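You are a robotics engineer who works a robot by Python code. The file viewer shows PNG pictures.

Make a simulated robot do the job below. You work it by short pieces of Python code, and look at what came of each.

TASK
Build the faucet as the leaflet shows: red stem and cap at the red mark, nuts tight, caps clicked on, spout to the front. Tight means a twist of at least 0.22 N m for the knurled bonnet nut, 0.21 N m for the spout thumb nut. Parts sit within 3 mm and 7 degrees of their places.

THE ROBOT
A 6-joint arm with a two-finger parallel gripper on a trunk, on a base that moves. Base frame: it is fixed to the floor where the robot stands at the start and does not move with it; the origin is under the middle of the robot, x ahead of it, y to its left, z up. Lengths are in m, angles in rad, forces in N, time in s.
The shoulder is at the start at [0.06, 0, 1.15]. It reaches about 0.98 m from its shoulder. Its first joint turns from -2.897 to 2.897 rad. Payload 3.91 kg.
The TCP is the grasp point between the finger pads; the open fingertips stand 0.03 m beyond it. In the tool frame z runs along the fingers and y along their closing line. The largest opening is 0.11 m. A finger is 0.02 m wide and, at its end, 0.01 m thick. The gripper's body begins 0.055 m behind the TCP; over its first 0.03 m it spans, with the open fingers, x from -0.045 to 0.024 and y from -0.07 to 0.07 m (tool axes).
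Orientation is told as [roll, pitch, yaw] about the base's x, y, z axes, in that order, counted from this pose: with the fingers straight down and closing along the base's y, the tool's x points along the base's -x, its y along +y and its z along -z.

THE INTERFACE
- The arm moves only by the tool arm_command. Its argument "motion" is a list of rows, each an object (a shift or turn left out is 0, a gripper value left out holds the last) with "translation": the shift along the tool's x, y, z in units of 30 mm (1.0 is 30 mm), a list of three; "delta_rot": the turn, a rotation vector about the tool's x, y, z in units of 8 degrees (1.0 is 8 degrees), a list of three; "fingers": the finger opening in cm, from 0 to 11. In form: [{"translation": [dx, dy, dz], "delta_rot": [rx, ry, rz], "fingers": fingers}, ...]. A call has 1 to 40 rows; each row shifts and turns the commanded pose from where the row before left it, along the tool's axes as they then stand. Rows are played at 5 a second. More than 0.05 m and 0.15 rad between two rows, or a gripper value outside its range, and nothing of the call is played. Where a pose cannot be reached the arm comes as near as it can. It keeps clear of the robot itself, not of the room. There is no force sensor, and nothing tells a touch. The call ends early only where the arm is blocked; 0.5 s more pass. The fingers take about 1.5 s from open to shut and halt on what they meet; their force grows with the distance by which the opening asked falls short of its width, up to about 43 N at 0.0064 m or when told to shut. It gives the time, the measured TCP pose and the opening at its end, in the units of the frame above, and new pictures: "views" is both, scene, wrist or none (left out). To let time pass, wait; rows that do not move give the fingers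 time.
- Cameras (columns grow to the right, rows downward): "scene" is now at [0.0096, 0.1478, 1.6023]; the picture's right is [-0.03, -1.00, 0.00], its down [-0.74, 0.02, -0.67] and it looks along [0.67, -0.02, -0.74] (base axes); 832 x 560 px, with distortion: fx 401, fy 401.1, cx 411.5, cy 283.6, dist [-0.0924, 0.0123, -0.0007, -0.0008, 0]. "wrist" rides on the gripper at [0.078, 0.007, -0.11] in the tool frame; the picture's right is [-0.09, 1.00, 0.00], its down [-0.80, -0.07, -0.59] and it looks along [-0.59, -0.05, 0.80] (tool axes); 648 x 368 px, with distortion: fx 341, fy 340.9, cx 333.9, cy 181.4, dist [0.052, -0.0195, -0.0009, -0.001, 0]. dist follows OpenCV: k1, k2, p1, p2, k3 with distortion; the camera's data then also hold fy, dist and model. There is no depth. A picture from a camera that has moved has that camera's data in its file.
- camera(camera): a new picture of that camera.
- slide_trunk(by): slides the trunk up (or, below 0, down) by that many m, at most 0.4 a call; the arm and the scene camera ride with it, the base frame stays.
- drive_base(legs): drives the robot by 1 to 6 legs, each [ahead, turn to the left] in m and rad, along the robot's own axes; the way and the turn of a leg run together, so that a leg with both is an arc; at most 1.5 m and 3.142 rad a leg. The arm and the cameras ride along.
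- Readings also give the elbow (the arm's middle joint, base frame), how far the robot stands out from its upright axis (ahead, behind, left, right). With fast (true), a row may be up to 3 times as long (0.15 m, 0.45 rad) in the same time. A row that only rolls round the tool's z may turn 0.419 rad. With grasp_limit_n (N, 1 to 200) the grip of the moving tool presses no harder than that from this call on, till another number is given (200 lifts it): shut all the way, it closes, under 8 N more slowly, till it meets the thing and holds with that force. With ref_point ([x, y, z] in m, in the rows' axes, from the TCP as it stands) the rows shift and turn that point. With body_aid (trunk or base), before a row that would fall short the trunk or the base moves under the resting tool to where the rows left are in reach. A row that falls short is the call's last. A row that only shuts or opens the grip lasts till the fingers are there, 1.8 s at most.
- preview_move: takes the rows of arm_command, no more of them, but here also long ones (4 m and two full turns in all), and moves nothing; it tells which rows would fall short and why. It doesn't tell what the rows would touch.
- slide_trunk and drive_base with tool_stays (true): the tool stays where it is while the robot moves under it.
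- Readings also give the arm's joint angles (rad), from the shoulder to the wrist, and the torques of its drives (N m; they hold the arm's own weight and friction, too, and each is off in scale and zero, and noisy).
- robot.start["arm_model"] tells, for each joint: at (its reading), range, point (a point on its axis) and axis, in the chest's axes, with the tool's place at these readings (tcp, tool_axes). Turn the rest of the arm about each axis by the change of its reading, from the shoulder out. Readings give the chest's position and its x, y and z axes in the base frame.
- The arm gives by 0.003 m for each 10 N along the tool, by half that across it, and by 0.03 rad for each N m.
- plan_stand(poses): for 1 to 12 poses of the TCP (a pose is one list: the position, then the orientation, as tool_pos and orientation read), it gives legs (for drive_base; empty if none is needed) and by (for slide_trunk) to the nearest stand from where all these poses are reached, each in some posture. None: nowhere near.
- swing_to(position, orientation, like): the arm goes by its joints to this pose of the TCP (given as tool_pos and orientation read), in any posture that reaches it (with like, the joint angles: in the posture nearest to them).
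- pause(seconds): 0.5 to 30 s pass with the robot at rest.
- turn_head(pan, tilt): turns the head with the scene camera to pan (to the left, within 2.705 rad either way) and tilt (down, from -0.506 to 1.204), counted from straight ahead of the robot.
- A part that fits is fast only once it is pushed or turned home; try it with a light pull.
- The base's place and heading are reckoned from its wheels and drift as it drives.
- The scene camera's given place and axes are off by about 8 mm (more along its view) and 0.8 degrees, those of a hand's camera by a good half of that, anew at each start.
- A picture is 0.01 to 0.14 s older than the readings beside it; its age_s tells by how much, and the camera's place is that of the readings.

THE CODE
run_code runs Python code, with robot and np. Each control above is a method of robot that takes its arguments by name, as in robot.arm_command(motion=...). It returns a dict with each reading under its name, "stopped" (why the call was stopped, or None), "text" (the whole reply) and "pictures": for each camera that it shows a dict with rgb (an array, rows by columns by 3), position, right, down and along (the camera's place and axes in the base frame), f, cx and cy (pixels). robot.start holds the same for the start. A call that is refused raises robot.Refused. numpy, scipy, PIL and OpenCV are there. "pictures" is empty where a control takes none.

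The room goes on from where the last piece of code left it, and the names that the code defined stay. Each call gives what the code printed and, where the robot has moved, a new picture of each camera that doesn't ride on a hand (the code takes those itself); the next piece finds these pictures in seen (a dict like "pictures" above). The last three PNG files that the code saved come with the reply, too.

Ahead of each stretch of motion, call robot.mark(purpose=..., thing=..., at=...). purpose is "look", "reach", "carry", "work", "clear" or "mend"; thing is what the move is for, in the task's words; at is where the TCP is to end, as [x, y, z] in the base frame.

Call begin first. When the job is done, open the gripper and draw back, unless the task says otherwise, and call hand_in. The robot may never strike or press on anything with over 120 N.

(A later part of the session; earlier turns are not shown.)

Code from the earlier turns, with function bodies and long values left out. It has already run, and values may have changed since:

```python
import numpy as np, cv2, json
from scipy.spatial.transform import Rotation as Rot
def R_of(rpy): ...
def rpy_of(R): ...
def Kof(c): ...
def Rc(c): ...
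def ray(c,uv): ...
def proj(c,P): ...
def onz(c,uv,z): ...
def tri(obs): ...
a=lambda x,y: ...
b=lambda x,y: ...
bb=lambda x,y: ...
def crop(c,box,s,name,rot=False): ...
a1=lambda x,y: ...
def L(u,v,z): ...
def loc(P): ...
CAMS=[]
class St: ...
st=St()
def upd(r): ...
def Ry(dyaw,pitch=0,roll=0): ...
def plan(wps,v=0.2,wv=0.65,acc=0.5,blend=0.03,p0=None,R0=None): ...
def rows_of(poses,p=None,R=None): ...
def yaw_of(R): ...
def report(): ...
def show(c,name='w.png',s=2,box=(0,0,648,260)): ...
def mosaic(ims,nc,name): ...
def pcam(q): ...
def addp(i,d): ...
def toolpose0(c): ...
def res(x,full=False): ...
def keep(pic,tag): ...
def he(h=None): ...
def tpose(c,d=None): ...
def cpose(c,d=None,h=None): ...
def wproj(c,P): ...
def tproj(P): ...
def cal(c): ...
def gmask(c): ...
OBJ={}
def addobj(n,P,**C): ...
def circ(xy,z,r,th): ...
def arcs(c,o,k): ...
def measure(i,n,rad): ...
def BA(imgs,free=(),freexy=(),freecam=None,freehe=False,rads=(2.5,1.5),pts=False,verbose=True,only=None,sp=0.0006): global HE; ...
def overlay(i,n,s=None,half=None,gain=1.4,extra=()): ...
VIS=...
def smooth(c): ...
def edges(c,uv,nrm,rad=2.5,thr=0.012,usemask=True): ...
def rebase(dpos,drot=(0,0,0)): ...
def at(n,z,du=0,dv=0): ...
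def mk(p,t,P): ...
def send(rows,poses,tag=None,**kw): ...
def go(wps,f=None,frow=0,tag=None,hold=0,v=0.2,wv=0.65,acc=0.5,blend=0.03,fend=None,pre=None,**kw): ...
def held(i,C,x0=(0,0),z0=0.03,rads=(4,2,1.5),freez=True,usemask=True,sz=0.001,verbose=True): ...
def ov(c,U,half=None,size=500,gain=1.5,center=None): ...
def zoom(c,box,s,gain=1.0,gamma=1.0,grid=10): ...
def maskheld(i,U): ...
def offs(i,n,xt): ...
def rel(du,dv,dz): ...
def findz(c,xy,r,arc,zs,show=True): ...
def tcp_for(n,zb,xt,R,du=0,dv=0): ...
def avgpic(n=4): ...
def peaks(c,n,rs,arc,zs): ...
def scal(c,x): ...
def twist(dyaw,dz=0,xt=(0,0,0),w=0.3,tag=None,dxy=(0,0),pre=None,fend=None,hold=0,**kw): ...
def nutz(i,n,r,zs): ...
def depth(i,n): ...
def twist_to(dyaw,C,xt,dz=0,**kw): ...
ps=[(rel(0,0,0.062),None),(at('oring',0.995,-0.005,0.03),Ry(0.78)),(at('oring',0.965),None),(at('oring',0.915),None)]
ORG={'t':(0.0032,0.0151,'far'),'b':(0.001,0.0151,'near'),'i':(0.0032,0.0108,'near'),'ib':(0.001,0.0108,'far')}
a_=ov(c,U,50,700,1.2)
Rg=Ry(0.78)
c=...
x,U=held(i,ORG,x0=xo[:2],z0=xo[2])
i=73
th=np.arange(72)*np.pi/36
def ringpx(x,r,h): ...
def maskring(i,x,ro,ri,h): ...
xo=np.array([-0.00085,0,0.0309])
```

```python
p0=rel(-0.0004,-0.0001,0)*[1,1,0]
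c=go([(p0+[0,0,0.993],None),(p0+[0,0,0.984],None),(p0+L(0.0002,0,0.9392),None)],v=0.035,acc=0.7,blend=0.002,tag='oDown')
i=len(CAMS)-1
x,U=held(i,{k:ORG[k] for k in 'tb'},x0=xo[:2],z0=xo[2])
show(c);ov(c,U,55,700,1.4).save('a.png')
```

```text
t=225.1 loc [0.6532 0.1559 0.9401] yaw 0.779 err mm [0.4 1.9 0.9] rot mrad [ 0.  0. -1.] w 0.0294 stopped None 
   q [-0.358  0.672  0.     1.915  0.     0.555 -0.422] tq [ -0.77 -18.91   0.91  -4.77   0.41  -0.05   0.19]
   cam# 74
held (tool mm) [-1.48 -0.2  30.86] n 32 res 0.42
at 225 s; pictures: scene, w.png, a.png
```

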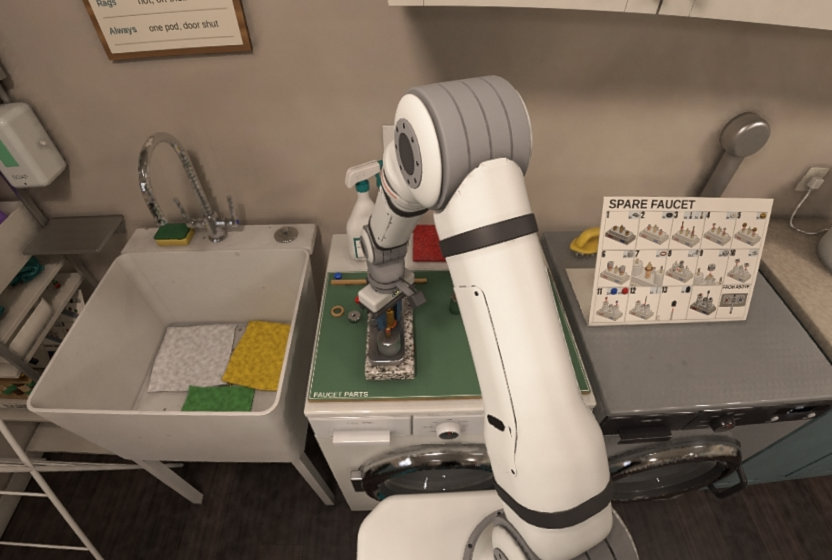

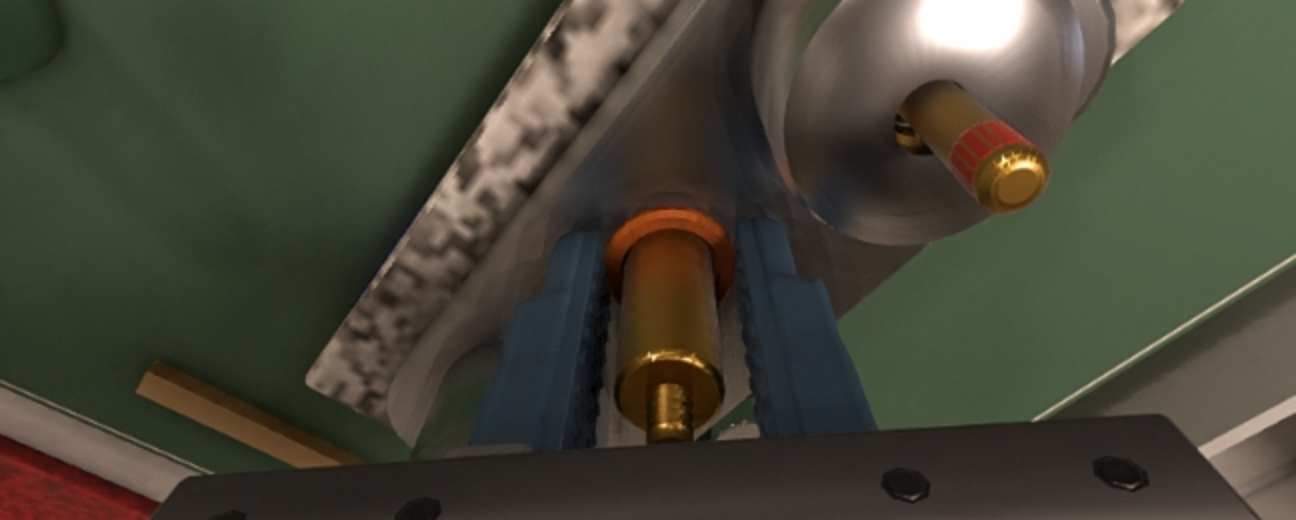

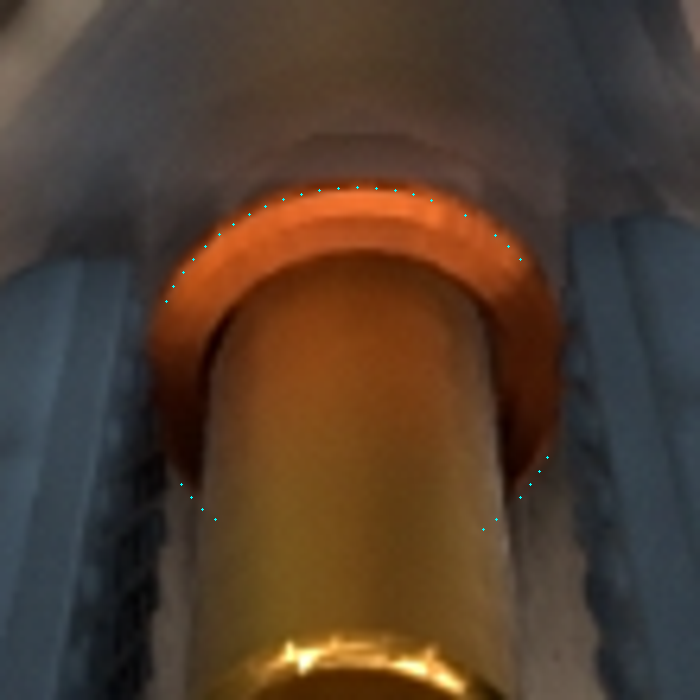

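```python
for j in(19,28,29,71): 
    if j==29: VIS[j]=[]
P,e=tri([(cal(CAMS[j]),b(*uv)) for j,uv in[(29,(1066,243)),(28,(982,177)),(71,(352,254)),(9,(210,66))]]);print(loc(P),e)
addobj('tip',L(0.7275,-0.1075,0),b=(0.8635,0.0092,'near'),t=(0.8705,0.0092,'near'))
mosaic([overlay(j,'tip',400,half=36) for j in (9,19,28,29,71,0,2,65)],4,'a.png')
```

```text
[ 0.721  -0.1026  0.8715] [array([-3.1, -0.4]), array([2. , 1.4]), array([-0.8, -1.3]), array([0.4, 1. ])]
at 225 s; pictures: a.png
```

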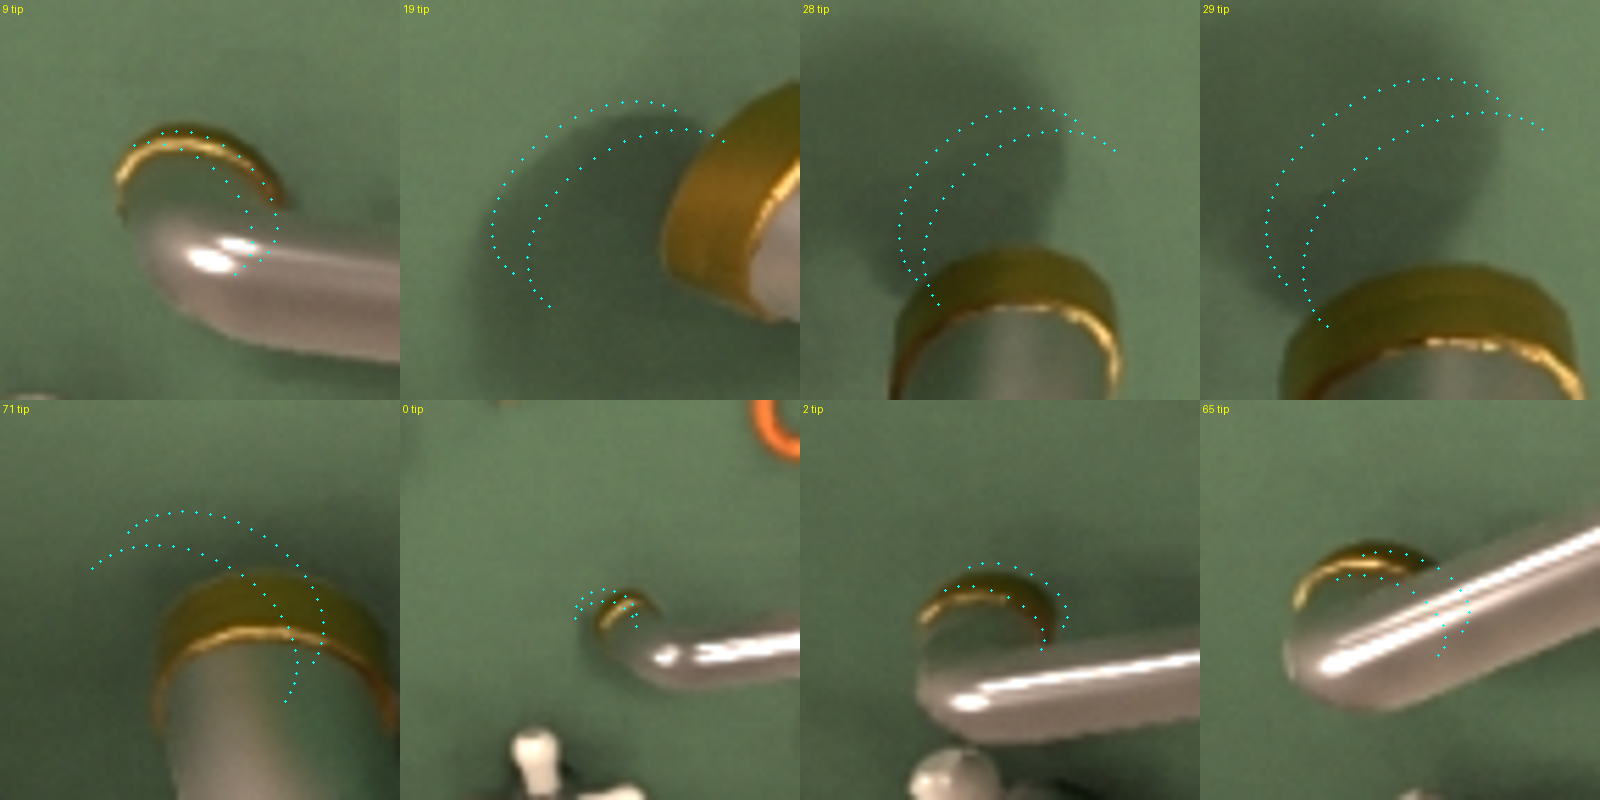

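```python
mk('clear','O-ring',rel(0,0,0.085))
c=go([(rel(0.0002,0,0.006),None)],pre=3.5,v=0.05,tag='relO')
a_=zoom(c,(279,70,389,180),6,1.4)
mk('reach','spout',at('spout',0.911))
c=go([(rel(0,0,0.078),None),(at('spout',1.0,-0.005,0.02),Ry(1.26)),(at('spout',0.975,-0.0008),None),(at('spout',0.948,-0.0008),None)],f=4.4,frow=5,tag='hoverS',blend=0.025,v=0.16,acc=0.8)
i=len(CAMS)-1;VIS[i]=['spout'];BA([i],rads=(4,1.5));d,z=offs(i,'spout',[0,0,0.03])
show(c);mosaic([a_,overlay(i,'spout',660,half=55)],2,'a.png')
```

```text
t=226.4 loc [0.6535 0.1538 0.9437] yaw 0.779 err mm [ 0.6 -0.2 -1.5] rot mrad [ 0.  0. -1.] w 0.0357 stopped None 
   q [-0.356  0.661  0.     1.915  0.     0.564 -0.424] tq [  0.53 -21.21   0.74  -6.43   0.21  -0.35   0.1 ]
   cam# 75
t=229.6 loc [ 0.7229 -0.0021  0.9469] yaw 1.258 err mm [-0.7  0.2 -1.1] rot mrad [-3.5 -1.  -2. ] w 0.0441 stopped None 
   q [-0.038  0.719  0.     1.782 -0.003  0.639 -1.216] tq [  0.06 -22.43   0.68  -6.91   0.15  -0.4    0.23]
   cam# 76
edge med px 0.34 n=77
 img 76 hoverS tcp [ 0.7222 -0.0023  0.9461] dp [-0.3  -0.36 -0.57] [-0.2  0.1 -0. ] true-cmd [-1.37  0.06 -1.94] [-2.9 -1.5 -3.2]
to spout need mm [2.13 0.03] point z 0.9161
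at 230 s; pictures: scene, w.png, a.png
```

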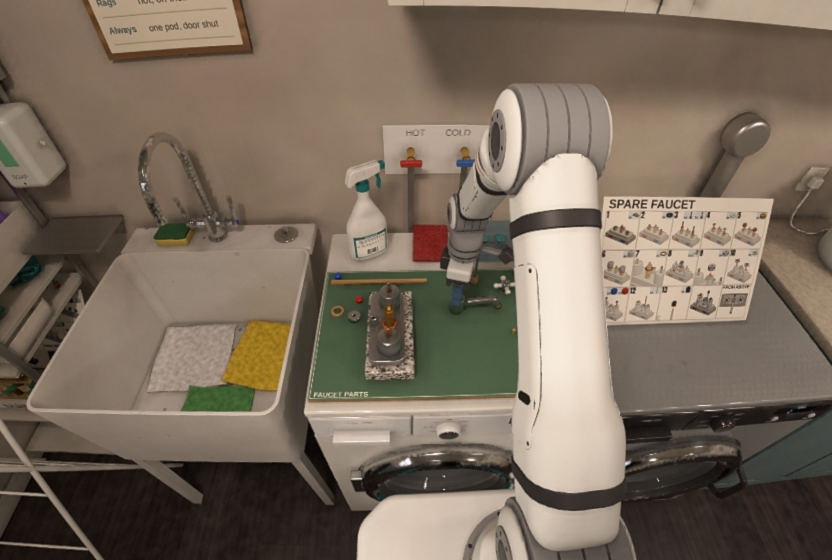

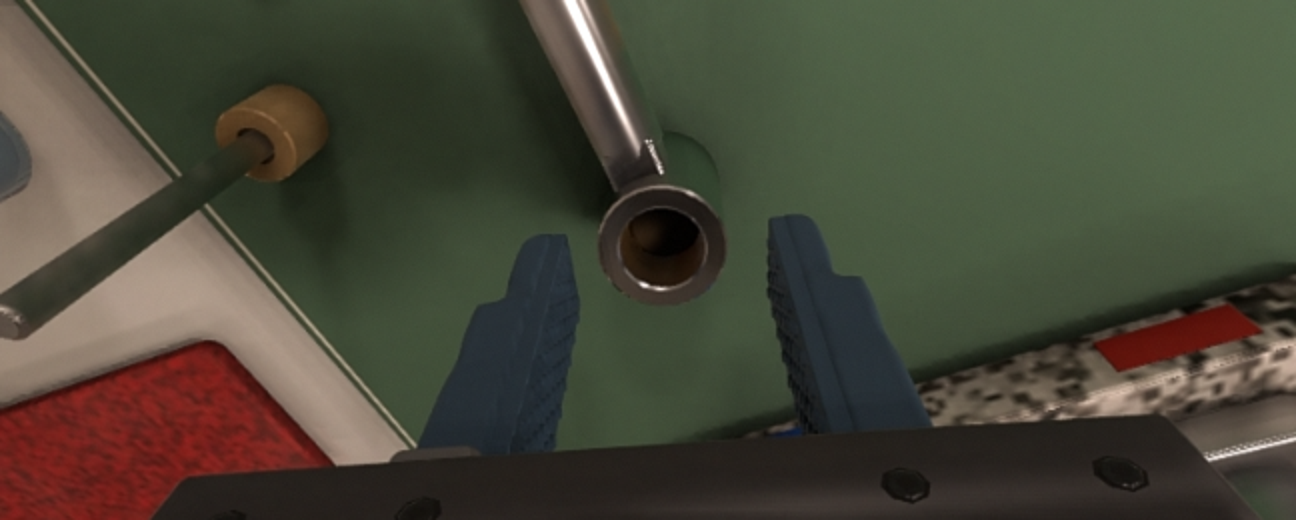

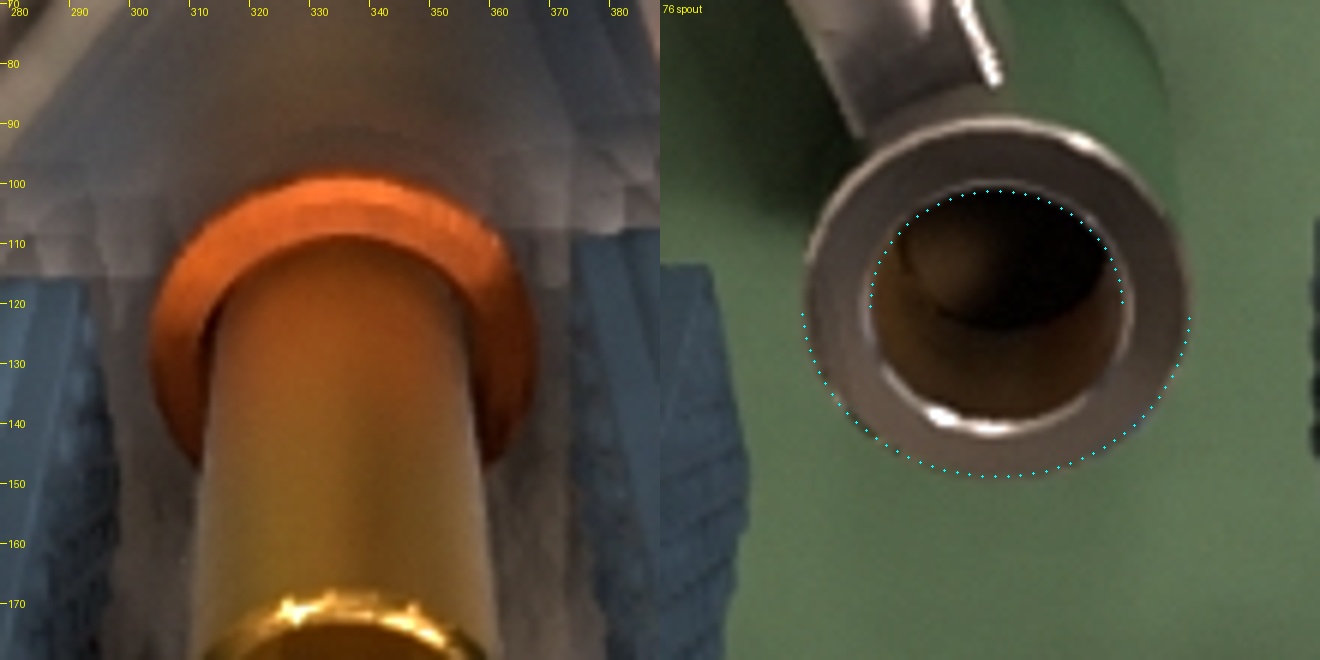

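```python
c76=cal(CAMS[76]);c9=cal(CAMS[9])
n9=np.cross(ray(c9,b(260,114)),ray(c9,b(400,134.5)))
Q=[]
for uv in[(563.5,0),(596,75),(629.5,150)]:
    d=ray(c76,b(*uv));t=(c9['position']-c76['position'])@n9/(d@n9);Q.append(loc(c76['position']+t*d));print(Q[-1])
hub=loc(at('spout',0));print('heading deg',np.degrees(np.arctan2(Q[0][1]-hub[1],Q[0][0]-hub[0])),np.degrees(np.arctan2(Q[0][1]-Q[2][1],Q[0][0]-Q[2][0])))
ax=loc(at('bodyB',0)-at('bodyR',0));print('front deg',np.degrees(np.arctan2(ax[1],ax[0]))-90)
c=go([(rel(0.0017,0,-0.012),None),(st.cp*[1,1,0]+L(0.0017,0,0.911),None)],v=0.06,tag='atS')
i=len(CAMS)-1;VIS[i]=['spout'];BA([i],rads=(3,1.5));d,z=offs(i,'spout',[0,0,0.01])
show(c)
```

```text
[ 0.7206 -0.0591  0.9097]
[ 0.7215 -0.044   0.906 ]
[ 0.7223 -0.026   0.9027]
heading deg -93.8393230098643 -92.93837680293854
front deg -90.80856256409247
t=231.1 loc [ 0.726  -0.002   0.9105] yaw 1.256 err mm [ 0.7  0.3 -0.5] rot mrad [-3.5 -1.  -4. ] w 0.0441 stopped None 
   q [-0.038  0.792  0.     1.768 -0.003  0.579 -1.215] tq [ -0.19 -23.25   0.72  -6.56   0.18  -0.39   0.18]
   cam# 77
edge med px 0.21 n=85
 img 77 atS tcp [ 0.7251 -0.0016  0.9097] dp [-0.18  0.57 -0.05] [-0.1 -0.  -0. ] true-cmd [-0.19  0.76 -1.29] [-2.7 -0.7 -5.2]
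to spout need mm [-0.72 -0.74] point z 0.8997
at 231 s; pictures: scene, w.png
```

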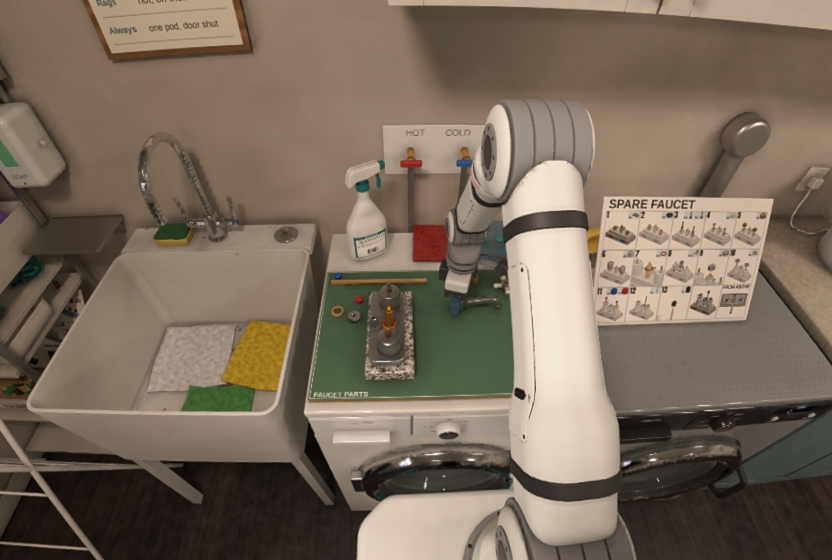

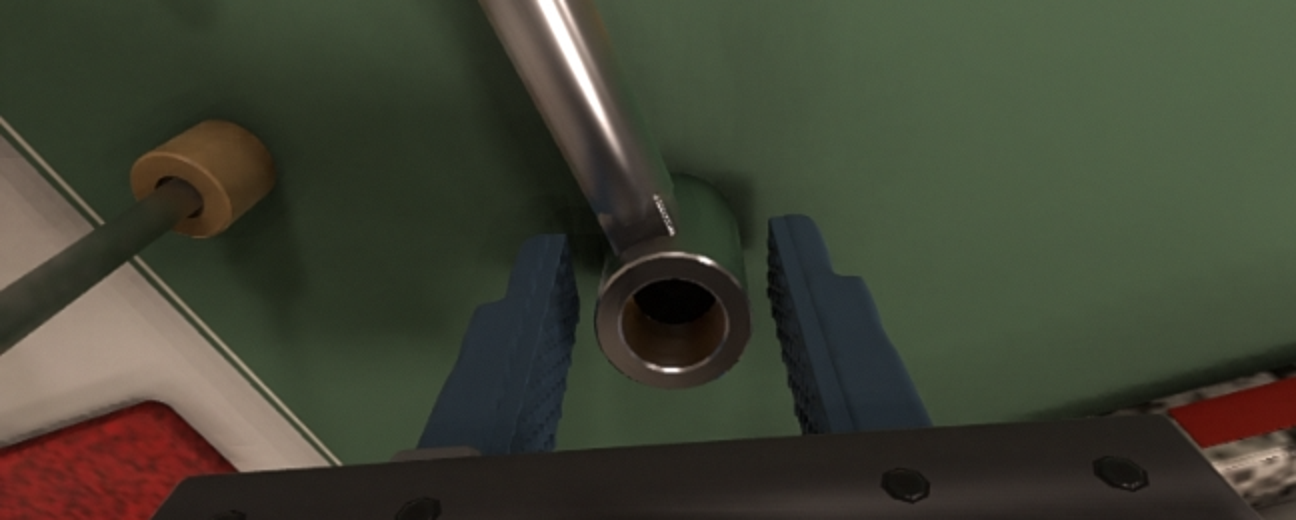

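```python
c=go([],fend=0,grasp_limit_n=42,tag='gripS');i=len(CAMS)-1
HUB={'t':(0.0,0.0157,'far'),'i':(0.0,0.01025,'near')}
xs,U=held(i,HUB,x0=(0.0009,0),z0=0.0025,freez=False)
a_=ov(c,U,65,700,1.5,center=np.array([334,135]))
xb=np.array([xs[0],0,0.0487]);Rg=Ry(1.26+0.047)
mk('carry','spout onto the centre post',tcp_for('post',0.913,xb,Rg))
c=go([(rel(0,0,0.05),None),(rel(0,0,0.11),None),(tcp_for('post',0.995,xb,Rg,0.008,-0.03),Rg),(tcp_for('post',0.987,xb,Rg,-0.001),None),(tcp_for('post',0.967,xb,Rg,-0.001),None)],tag='sOver',blend=0.025,v=0.12,acc=0.8)
i=len(CAMS)-1
x,U=held(i,HUB,x0=xs[:2],z0=0.0025,freez=False)
show(c);mosaic([a_,ov(c,U,65,700,1.5,center=np.array([334,135]))],2,'a.png')
```

```text
t=232.3 loc [ 0.7245 -0.0015  0.9089] yaw 1.256 err mm [-0.8  0.8 -2.1] rot mrad [-3.2 -0.  -4. ] w 0.0302 stopped None 
   q [-0.038  0.792  0.     1.77  -0.002  0.579 -1.216] tq [  0.16 -24.34   0.59  -7.63   0.16  -0.45   0.17]
   cam# 78
held (tool mm) [ 0.81 -0.06  2.5 ] n 46 res 0.22
t=236.0 loc [0.6535 0.1569 1.0146] yaw 1.305 err mm [-0.1  1.9 -1.1] rot mrad [-0.8 -2.9 -2. ] w 0.0302 stopped None 
   q [-0.363  0.534  0.     1.894 -0.002  0.712 -0.942] tq [  0.68 -20.51   0.74  -7.82   0.19  -0.34   0.16]
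   cam# 79
held (tool mm) [1.48 0.34 2.5 ] n 47 res 0.39
at 236 s; pictures: scene, w.png, a.png
```

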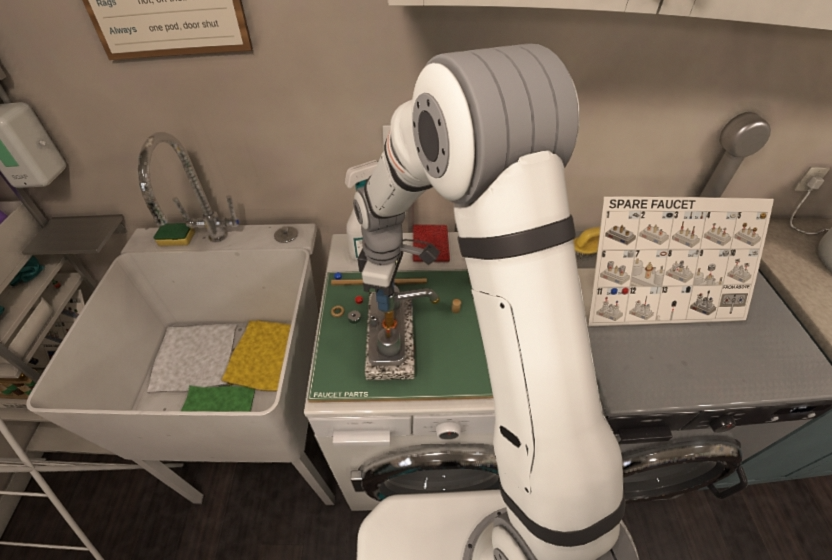

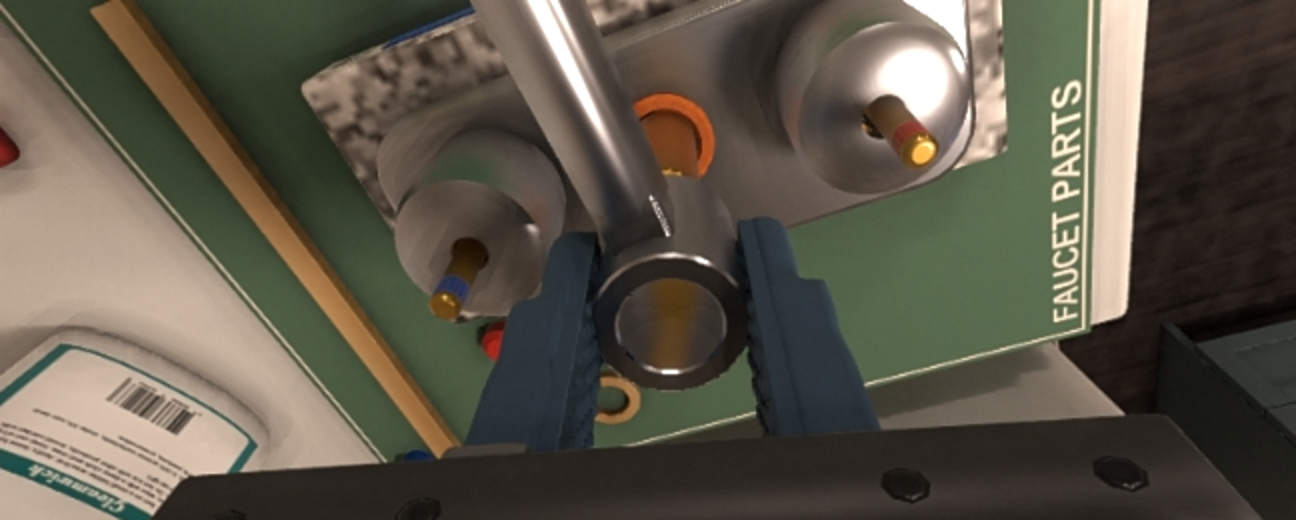

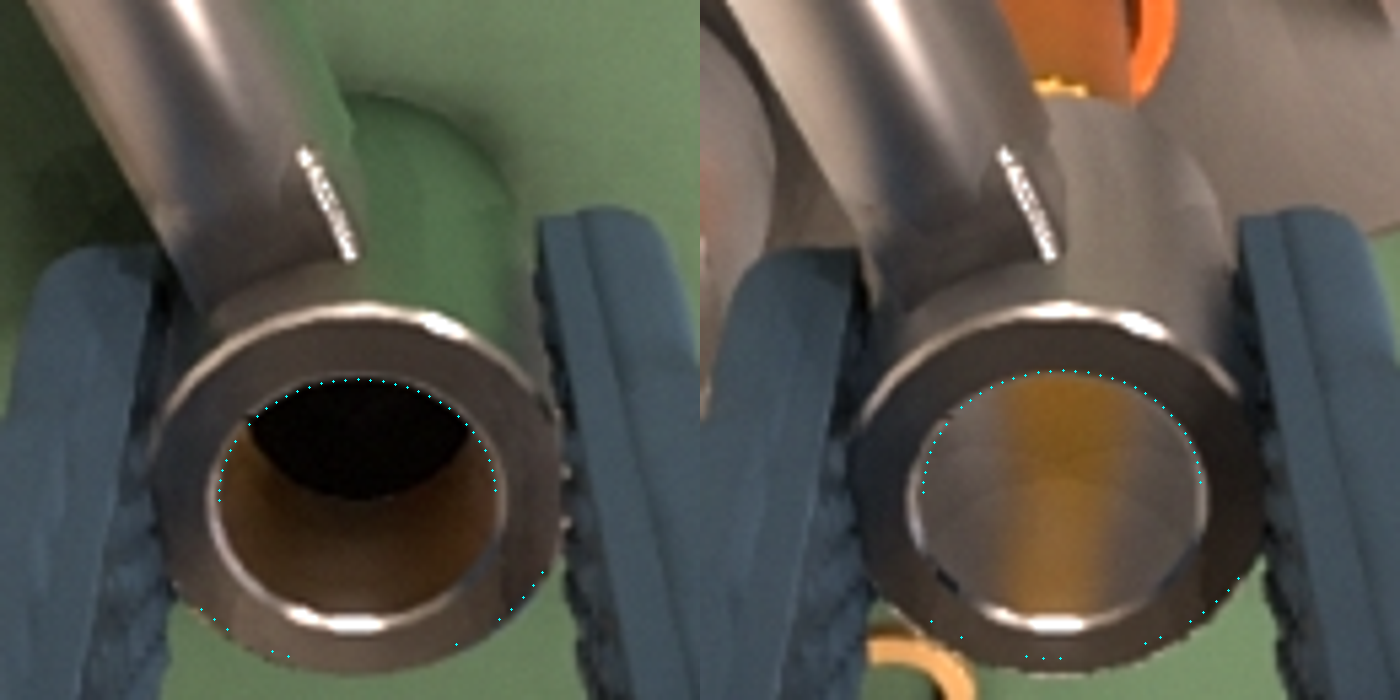

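```python
HUB={'t':(-0.0005,0.0160,'far'),'i':(0.0,0.0110,'all')}
ims=[]
for i in(78,79):
    xs,U=held(i,HUB,x0=(0.0003,0),z0=0.0015,rads=(3,2,1.2),sz=0.002)
    m0=gmask(CAMS[i]).copy();m=m0.copy();cv2.fillConvexPoly(m,np.array([(235,0),(305,0),(338,92),(338,125),(300,125)],np.int32),1);CAMS[i]['mask']=m
    xb,U2=held(i,{'b':(0.0003,0.0160,'near')},x0=(0.0003,0),z0=0.0482,freez=False,rads=(3,1.5))
    ims.append(ov(CAMS[i],np.r_[U,U2],65,700,1.5,center=np.array([334,135])))
maskheld(79,np.r_[U,U2,[[300,120]]])
addobj('oringOn',at('post',0),b=(0.9096,0.0152,'near'))
VIS[79]=['oringOn','ring','topR','topB']
BA([79],only=['oringOn','ring'],rads=(3,1.5));offs(79,'post',xb);offs(79,'post',xs)
mosaic(ims,2,'a.png');mosaic([overlay(79,n,400) for n in VIS[79]],4,'b.png')
```

```text
held (tool mm) [ 1.1  -0.09  0.64] n 94 res 0.28
held (tool mm) [ 0.89 -0.85 48.2 ] n 16 res 0.55
held (tool mm) [ 2.47  0.05 -0.8 ] n 93 res 0.29
held (tool mm) [ 0.3  -0.64 48.2 ] n 11 res 0.32
edge med px 0.26 n=43
 img 79 sOver tcp [0.654  0.1567 1.015 ] dp [ 0.36 -0.21  0.28] [ 0.3 -0.1  0.5] true-cmd [ 0.41  1.67 -0.7 ] [-0.  -2.7 -2.9]
to post need mm [-0.29 -1.99] point z 0.9668
to post need mm [ 1.08 -0.08] point z 1.0158
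at 236 s; pictures: a.png, b.png
```

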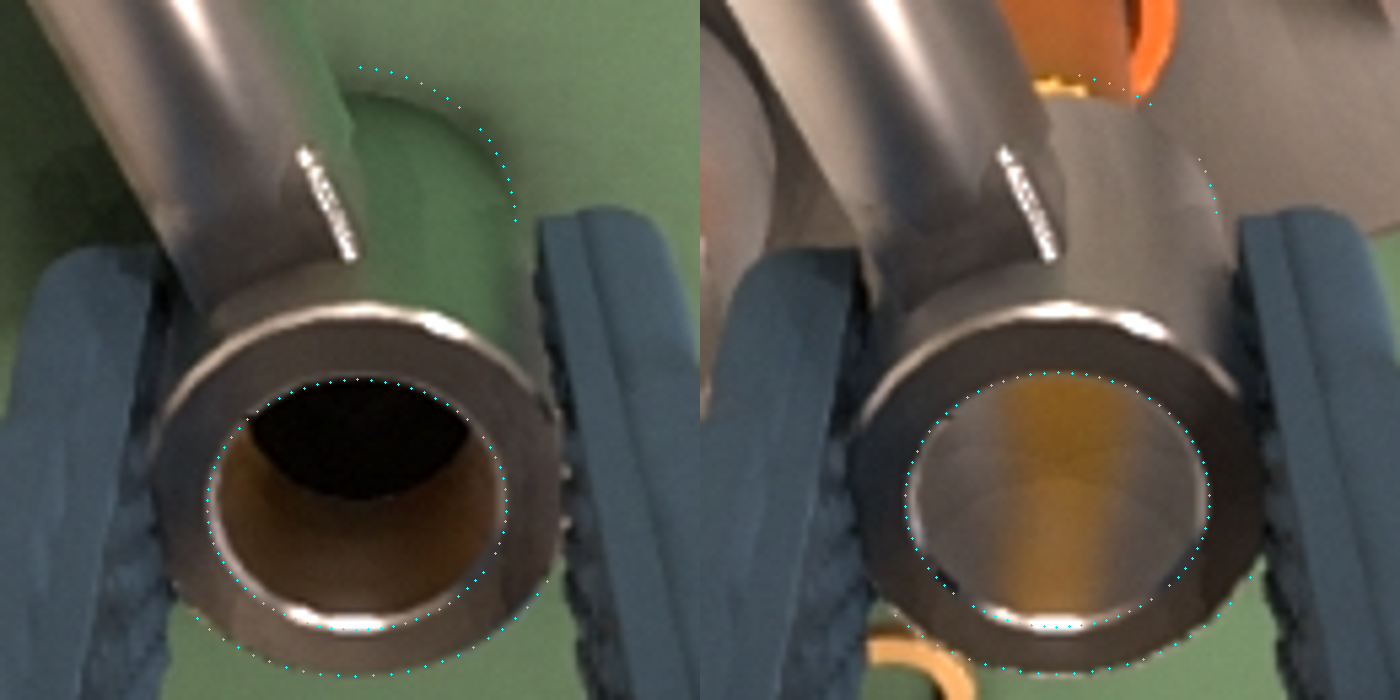

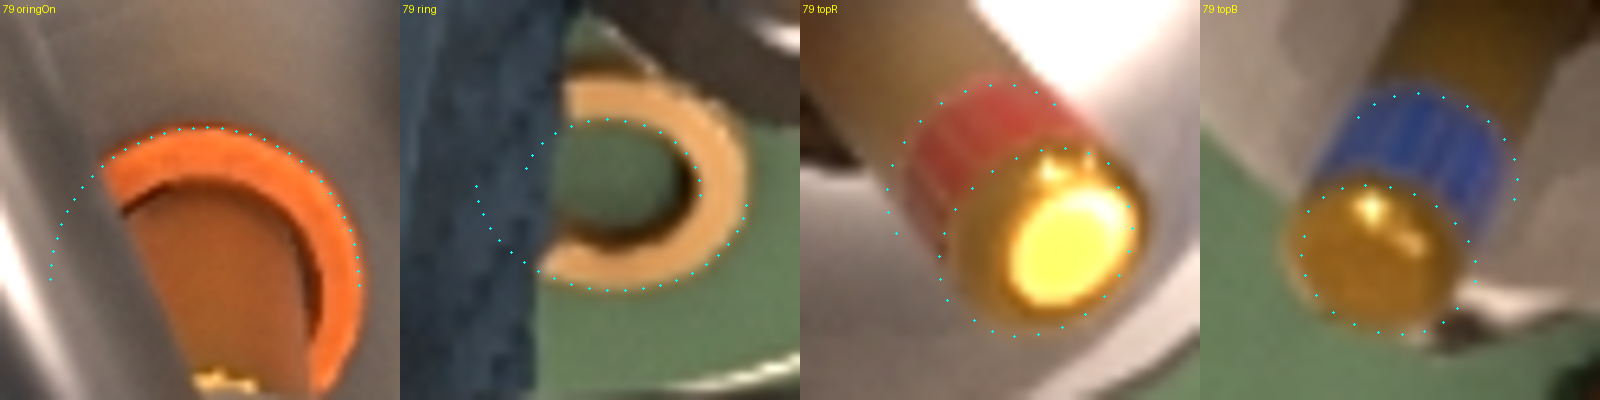

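```python
addobj('spoutB',at('spout',0,0,0.002),b=(0.8615,0.016,'near'))
JJ=[2,9,18,20,65,66,40,16,1]
sv={j:list(VIS[j]) for j in JJ}
for j in JJ: VIS[j]=['spoutB']
BA(JJ,free=['spoutB'],freecam=[],rads=(3,1.5))
for j in JJ: VIS[j]=sv[j]
addobj('spoutT',at('spout',0),o=(0.9078,0.016,'far'),i=(0.908,0.011,'far'))
JT=[2,9,18,20,65,66,16,76,77];sv={j:list(VIS[j]) for j in JT}
for j in JT: VIS[j]=['spoutT']
BA(JT,free=['spoutT'],freecam=[],rads=(2,1.2))
for j in JT: VIS[j]=sv[j]
mosaic([overlay(j,'spoutB',300) for j in JJ[:5]]+[overlay(j,'spoutB',300) for j in (66,40,16,76,77)]+[overlay(j,'spoutT',300) for j in (9,20,66,76,77)],5,'a.png')
```

```text
edge med px 0.16 n=217
  spoutB [ 0.7245 -0.0011] sd [0.12 0.09] {'b': (0.8618, 15.92)}
edge med px 0.26 n=455
  spoutT [ 0.7244 -0.0021] sd [0.04 0.04] {'o': (0.9071, 15.93), 'i': (0.9079, 11.13)}
at 236 s; pictures: a.png
```

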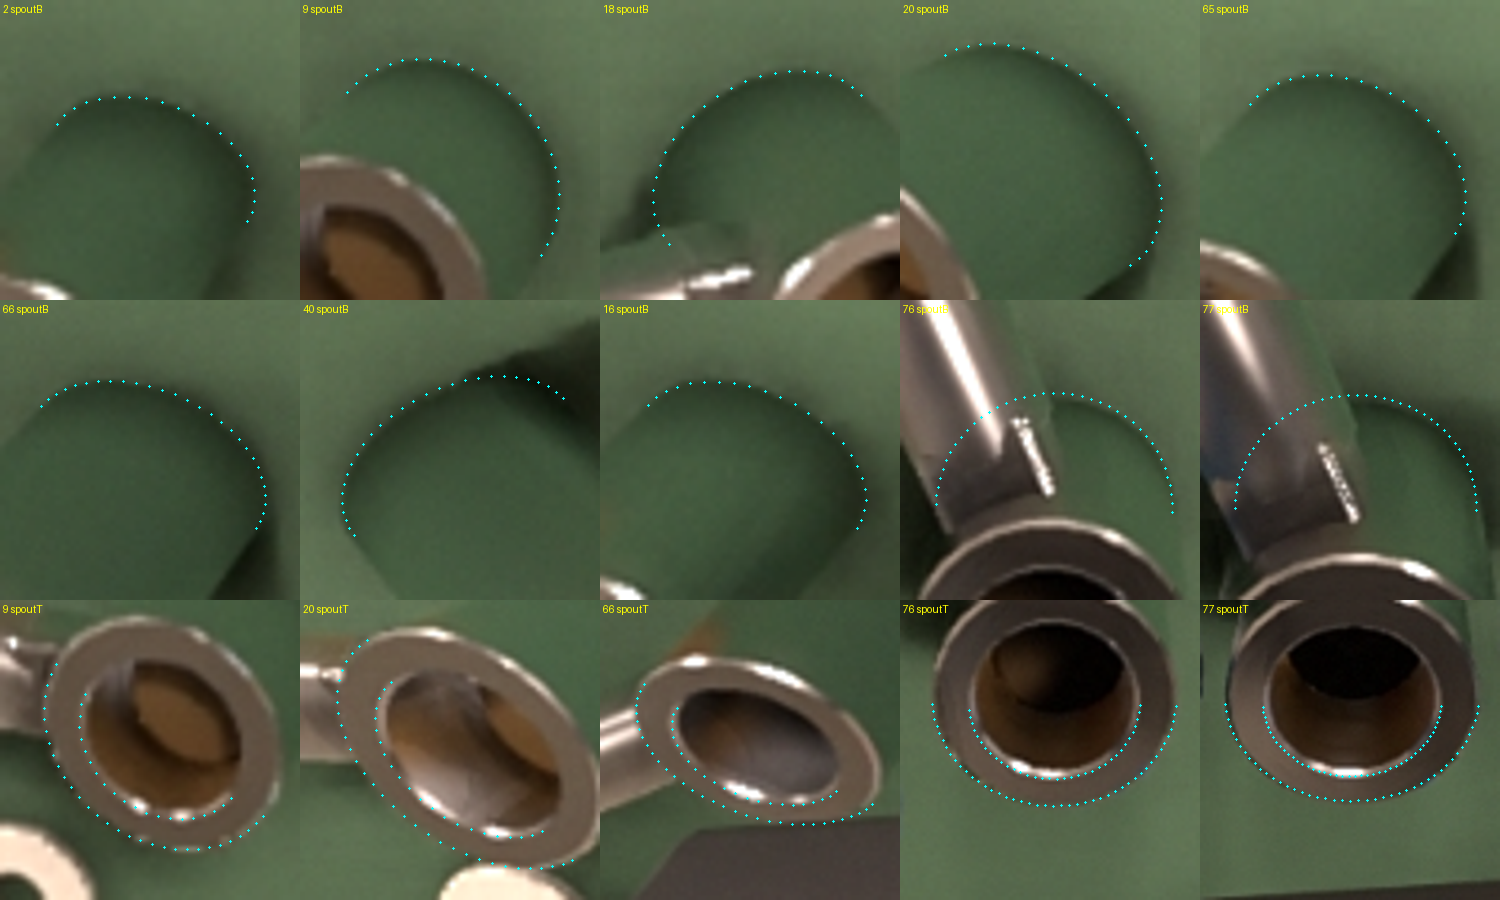

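```python
ims=[]
for i in(78,79):
    CAMS[i].pop('mask');m=gmask(CAMS[i]).copy();cv2.fillConvexPoly(m,np.array([(235,0),(305,0),(337,92),(337,125),(300,125)],np.int32),1);CAMS[i]['mask']=m
    xs,U=held(i,{'t':(0.0,0.01593,'far'),'i':(0.0008,0.01113,'far')},x0=(0.0003,0),z0=0.0022,rads=(2,1.2),freez=False)
    xb,U2=held(i,{'b':(0.0,0.01592,'near')},x0=(-0.0015,0),z0=0.0475,freez=False,rads=(1.5,1.2))
    ims.append(ov(CAMS[i],np.r_[U,U2],65,700,1.5,center=np.array([334,135])))
mosaic(ims,2,'a.png')
```

```text
held (tool mm) [ 0.5  -0.05  2.2 ] n 59 res 0.25
held (tool mm) [-1.36  0.02 47.5 ] n 15 res 0.17
held (tool mm) [ 0.56 -0.06  2.2 ] n 59 res 0.1
held (tool mm) [-1.44  0.01 47.5 ] n 13 res 0.09
at 236 s; pictures: a.png
```

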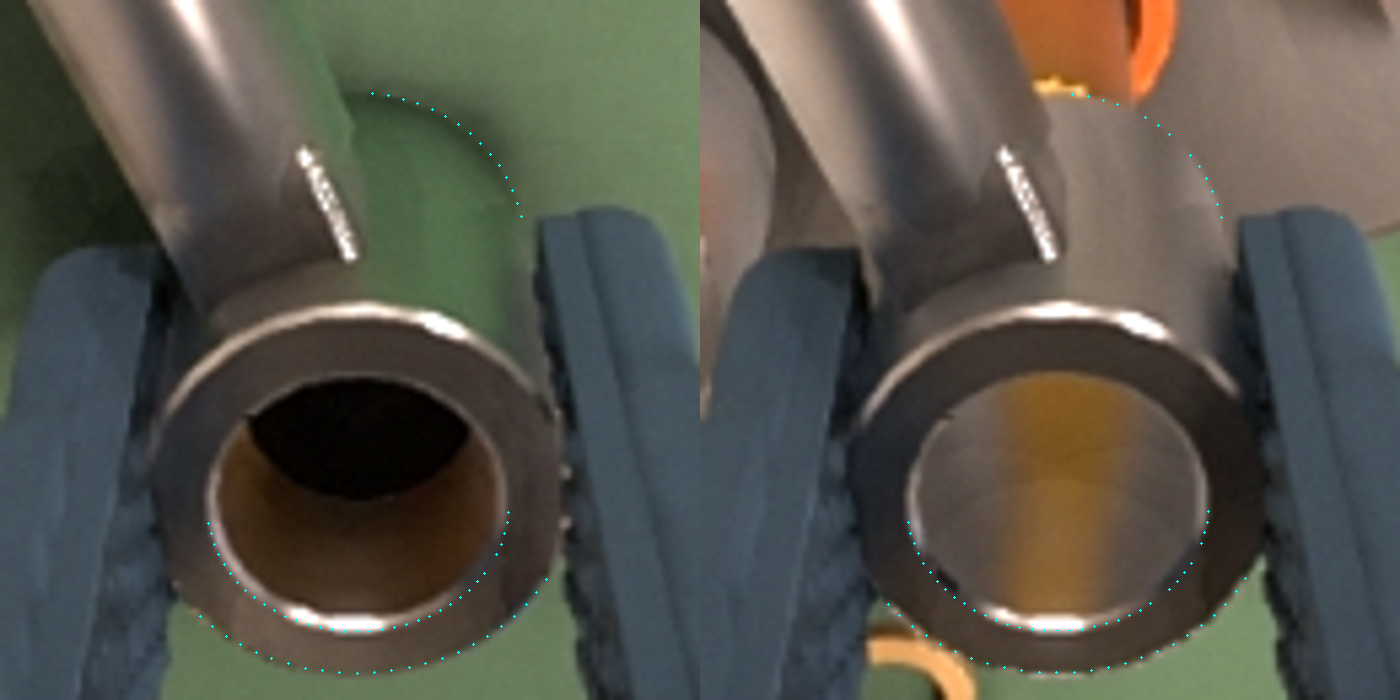

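```python
xb=np.array([-0.00155,0,0.0475])
for n in('topR','topB'): OBJ[n]['C']=dict(b0=[0.9663,0.00405,'near'],b1=[0.9748,0.00405,'near'],t=[0.9755,0.0039,'far'])
def hubmask(i):
    CAMS[i].pop('mask',None);m=gmask(CAMS[i]).copy();cv2.fillConvexPoly(m,np.array([(232,0),(306,0),(338,87),(355,92),(372,120),(372,195),(297,195),(297,120)],np.int32),1);CAMS[i]['mask']=m
hubmask(79)
VIS[73]+=['topR'];VIS[66]+=['topB'];VIS[74]=['topR','post'];BA([74],only=['post'],rads=(3,1.5),verbose=False)
BA([66,73,74,79],freexy=['topR','topB'],freecam=[74,79],rads=(3,1.5))
d,z=offs(79,'post',xb)
Rn=st.cR@Rot.from_rotvec([0,0.04,0]).as_matrix()
B=st.cp+st.cR@xb+L(d[0],d[1],0.9608-z)
c=go([(B-Rn@xb,Rn)],v=0.02,wv=0.1,tag='sRim')
i=len(CAMS)-1;hubmask(i);VIS[i]=['oringOn','ring','topR','topB'];BA([i],rads=(3,1.5));d,z=offs(i,'post',xb)
show(c);mosaic([overlay(i,n,400) for n in VIS[i]],4,'b.png')
```

```text
edge med px 0.25 n=754
 img 74 oDown tcp [0.6546 0.1554 0.94  ] dp [ 0.78 -0.17  0.05] [ 0.2 -0.2  0.2] true-cmd [1.87 1.38 0.8 ] [ 0.6 -1.4 -1.5]
 img 79 sOver tcp [0.654  0.1569 1.0153] dp [ 0.32 -0.08  0.57] [-0.2 -0.1  0.6] true-cmd [ 0.37  1.8  -0.41] [-0.5 -2.6 -2.8]
  topR [0.5947 0.1551] sd [0.09 0.08] {'b0': (0.9663, 4.05), 'b1': (0.9748, 4.05), 't': (0.9755, 3.9)}
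  topB [0.7147 0.1538] sd [0.09 0.07] {'b0': (0.9663, 4.05), 'b1': (0.9748, 4.05), 't': (0.9755, 3.9)}
to post need mm [-0.11 -4.05] point z 0.9678
t=237.2 loc [0.6544 0.154  1.0076] yaw 1.304 err mm [ 0.4  1.1 -1.1] rot mrad [ 1.  -0.3 -3. ] w 0.0302 stopped None 
   q [-0.368  0.553  0.     1.883 -0.045  0.728 -0.904] tq [ -0.05 -20.31   0.64  -7.88   0.05  -0.18   0.21]
   cam# 80
edge med px 0.43 n=93
 img 80 sRim tcp [0.6549 0.1536 1.0083] dp [ 0.57 -0.3   0.1 ] [ 0.1 -0.3  0.4] true-cmd [ 0.92  0.79 -0.43] [ 1.2 -1.9 -3.4]
to post need mm [-0.51  0.93] point z 0.9608
at 237 s; pictures: scene, w.png, b.png
```

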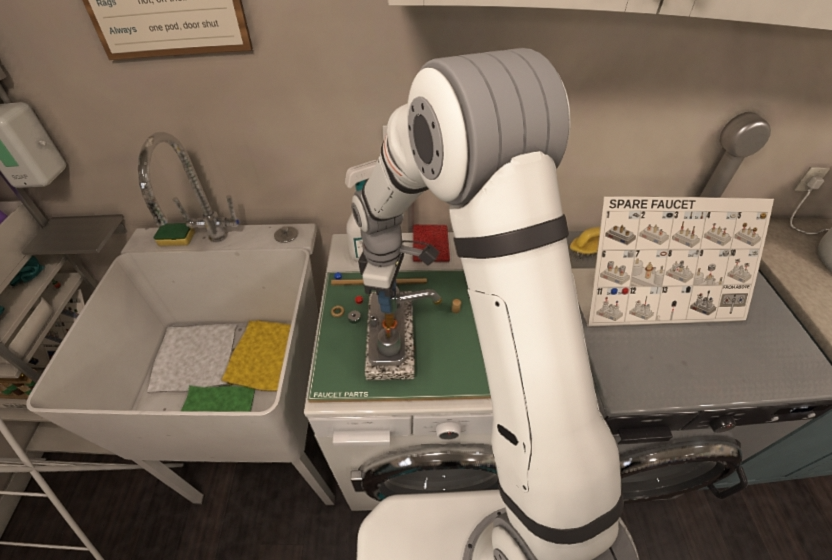

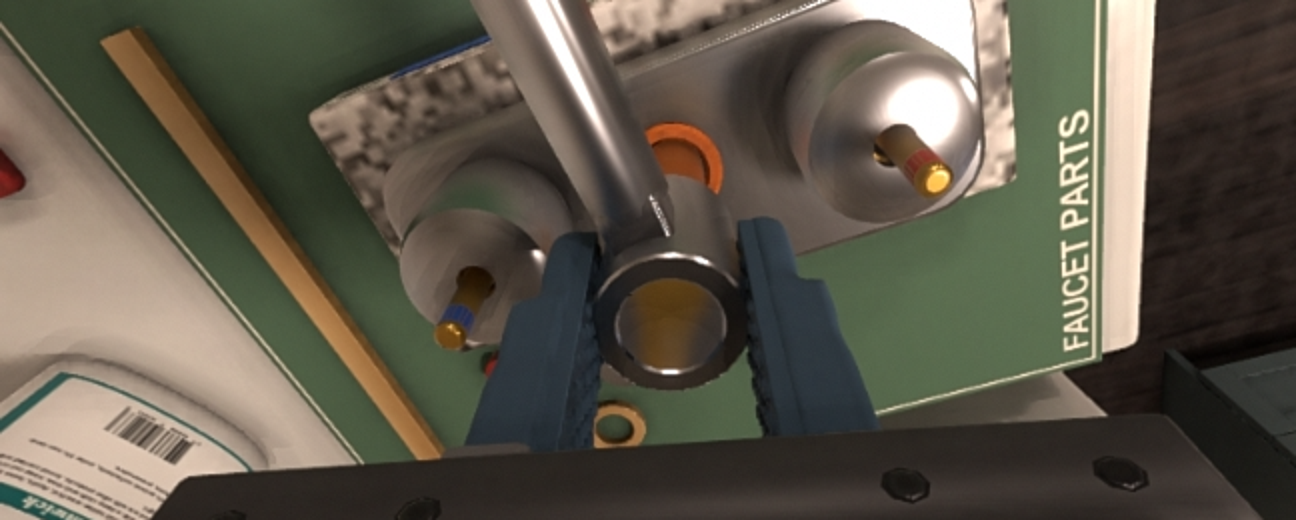

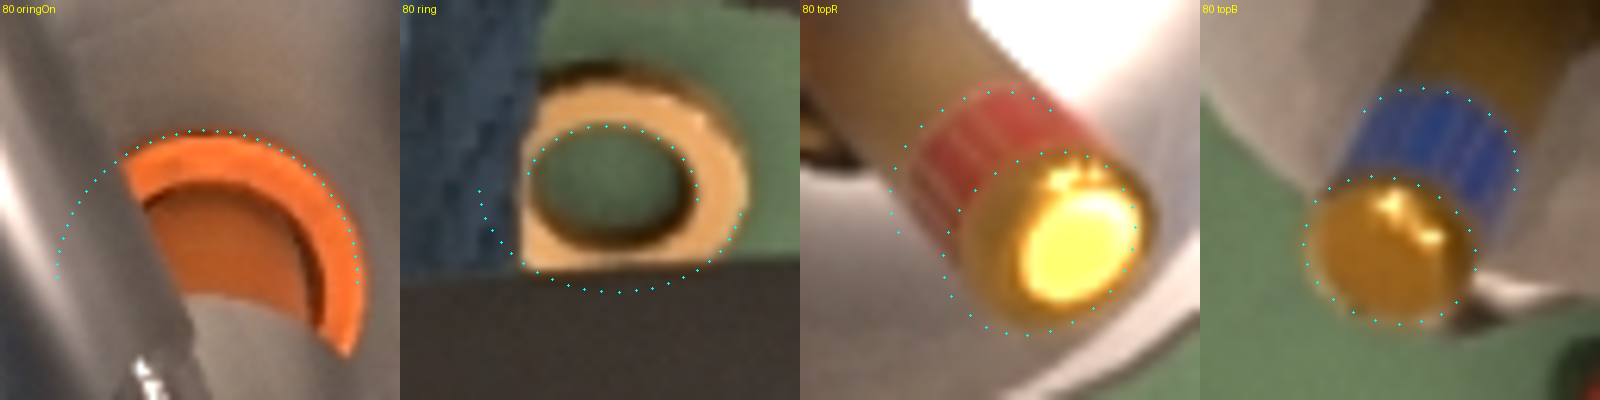

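```python
go([(rel(-0.0006,0.0008,-0.002),None),(rel(-0.0006,0.0008,-0.012),None)],v=0.02,blend=0.001)
ez=loc(st.p-st.cp)[2]
if ez<0.0022:
    go([(rel(0,0,-0.019),None)],v=0.03);ez=loc(st.p-st.cp)[2]
if ez<0.0022:
    c=go([(rel(0,0,-0.0185),None)],v=0.03,tag='sDown');i=len(CAMS)-1;hubmask(i);VIS[i]=['topR','topB'];BA([i],rads=(3,1.5));d,z=offs(i,'post',xb);show(c)
```

```text
t=238.5 loc [0.6544 0.1557 0.9984] yaw 1.305 err mm [1.  2.  1.7] rot mrad [ 3.9 -1.  -2. ] w 0.0302 stopped None 
   q [-0.368  0.572  0.     1.887 -0.047  0.705 -0.902] tq [  0.27 -20.77   0.54  -7.47   0.1   -0.32   0.18]
t=240.0 loc [0.6538 0.1556 0.9775] yaw 1.306 err mm [ 0.4  2.  -0.2] rot mrad [ 5.3 -3.5 -0.9] w 0.0302 stopped None 
   q [-0.368  0.607  0.     1.892 -0.045  0.663 -0.902] tq [  1.37 -20.33   0.62  -6.92  -0.35  -0.13   0.2 ]
t=241.5 loc [0.6536 0.1557 0.9617] yaw 1.306 err mm [0.2 2.  2.5] rot mrad [ 3.2  0.2 -1. ] w 0.0302 stopped None 
   q [-0.368  0.641  0.     1.895 -0.051  0.628 -0.897] tq [  3.84 -18.1    0.71  -5.46  -0.61  -0.06   0.15]
   cam# 81
edge med px 0.63 n=42
 img 81 sDown tcp [0.6541 0.1555 0.9606] dp [ 0.31 -0.22 -0.34] [ 0.  -0.2  0.3] true-cmd [0.71 1.88 1.4 ] [ 3.2 -2.5 -1.5]
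to post need mm [ 0.27 -1.05] point z 0.9131
at 242 s; pictures: scene, w.png
```

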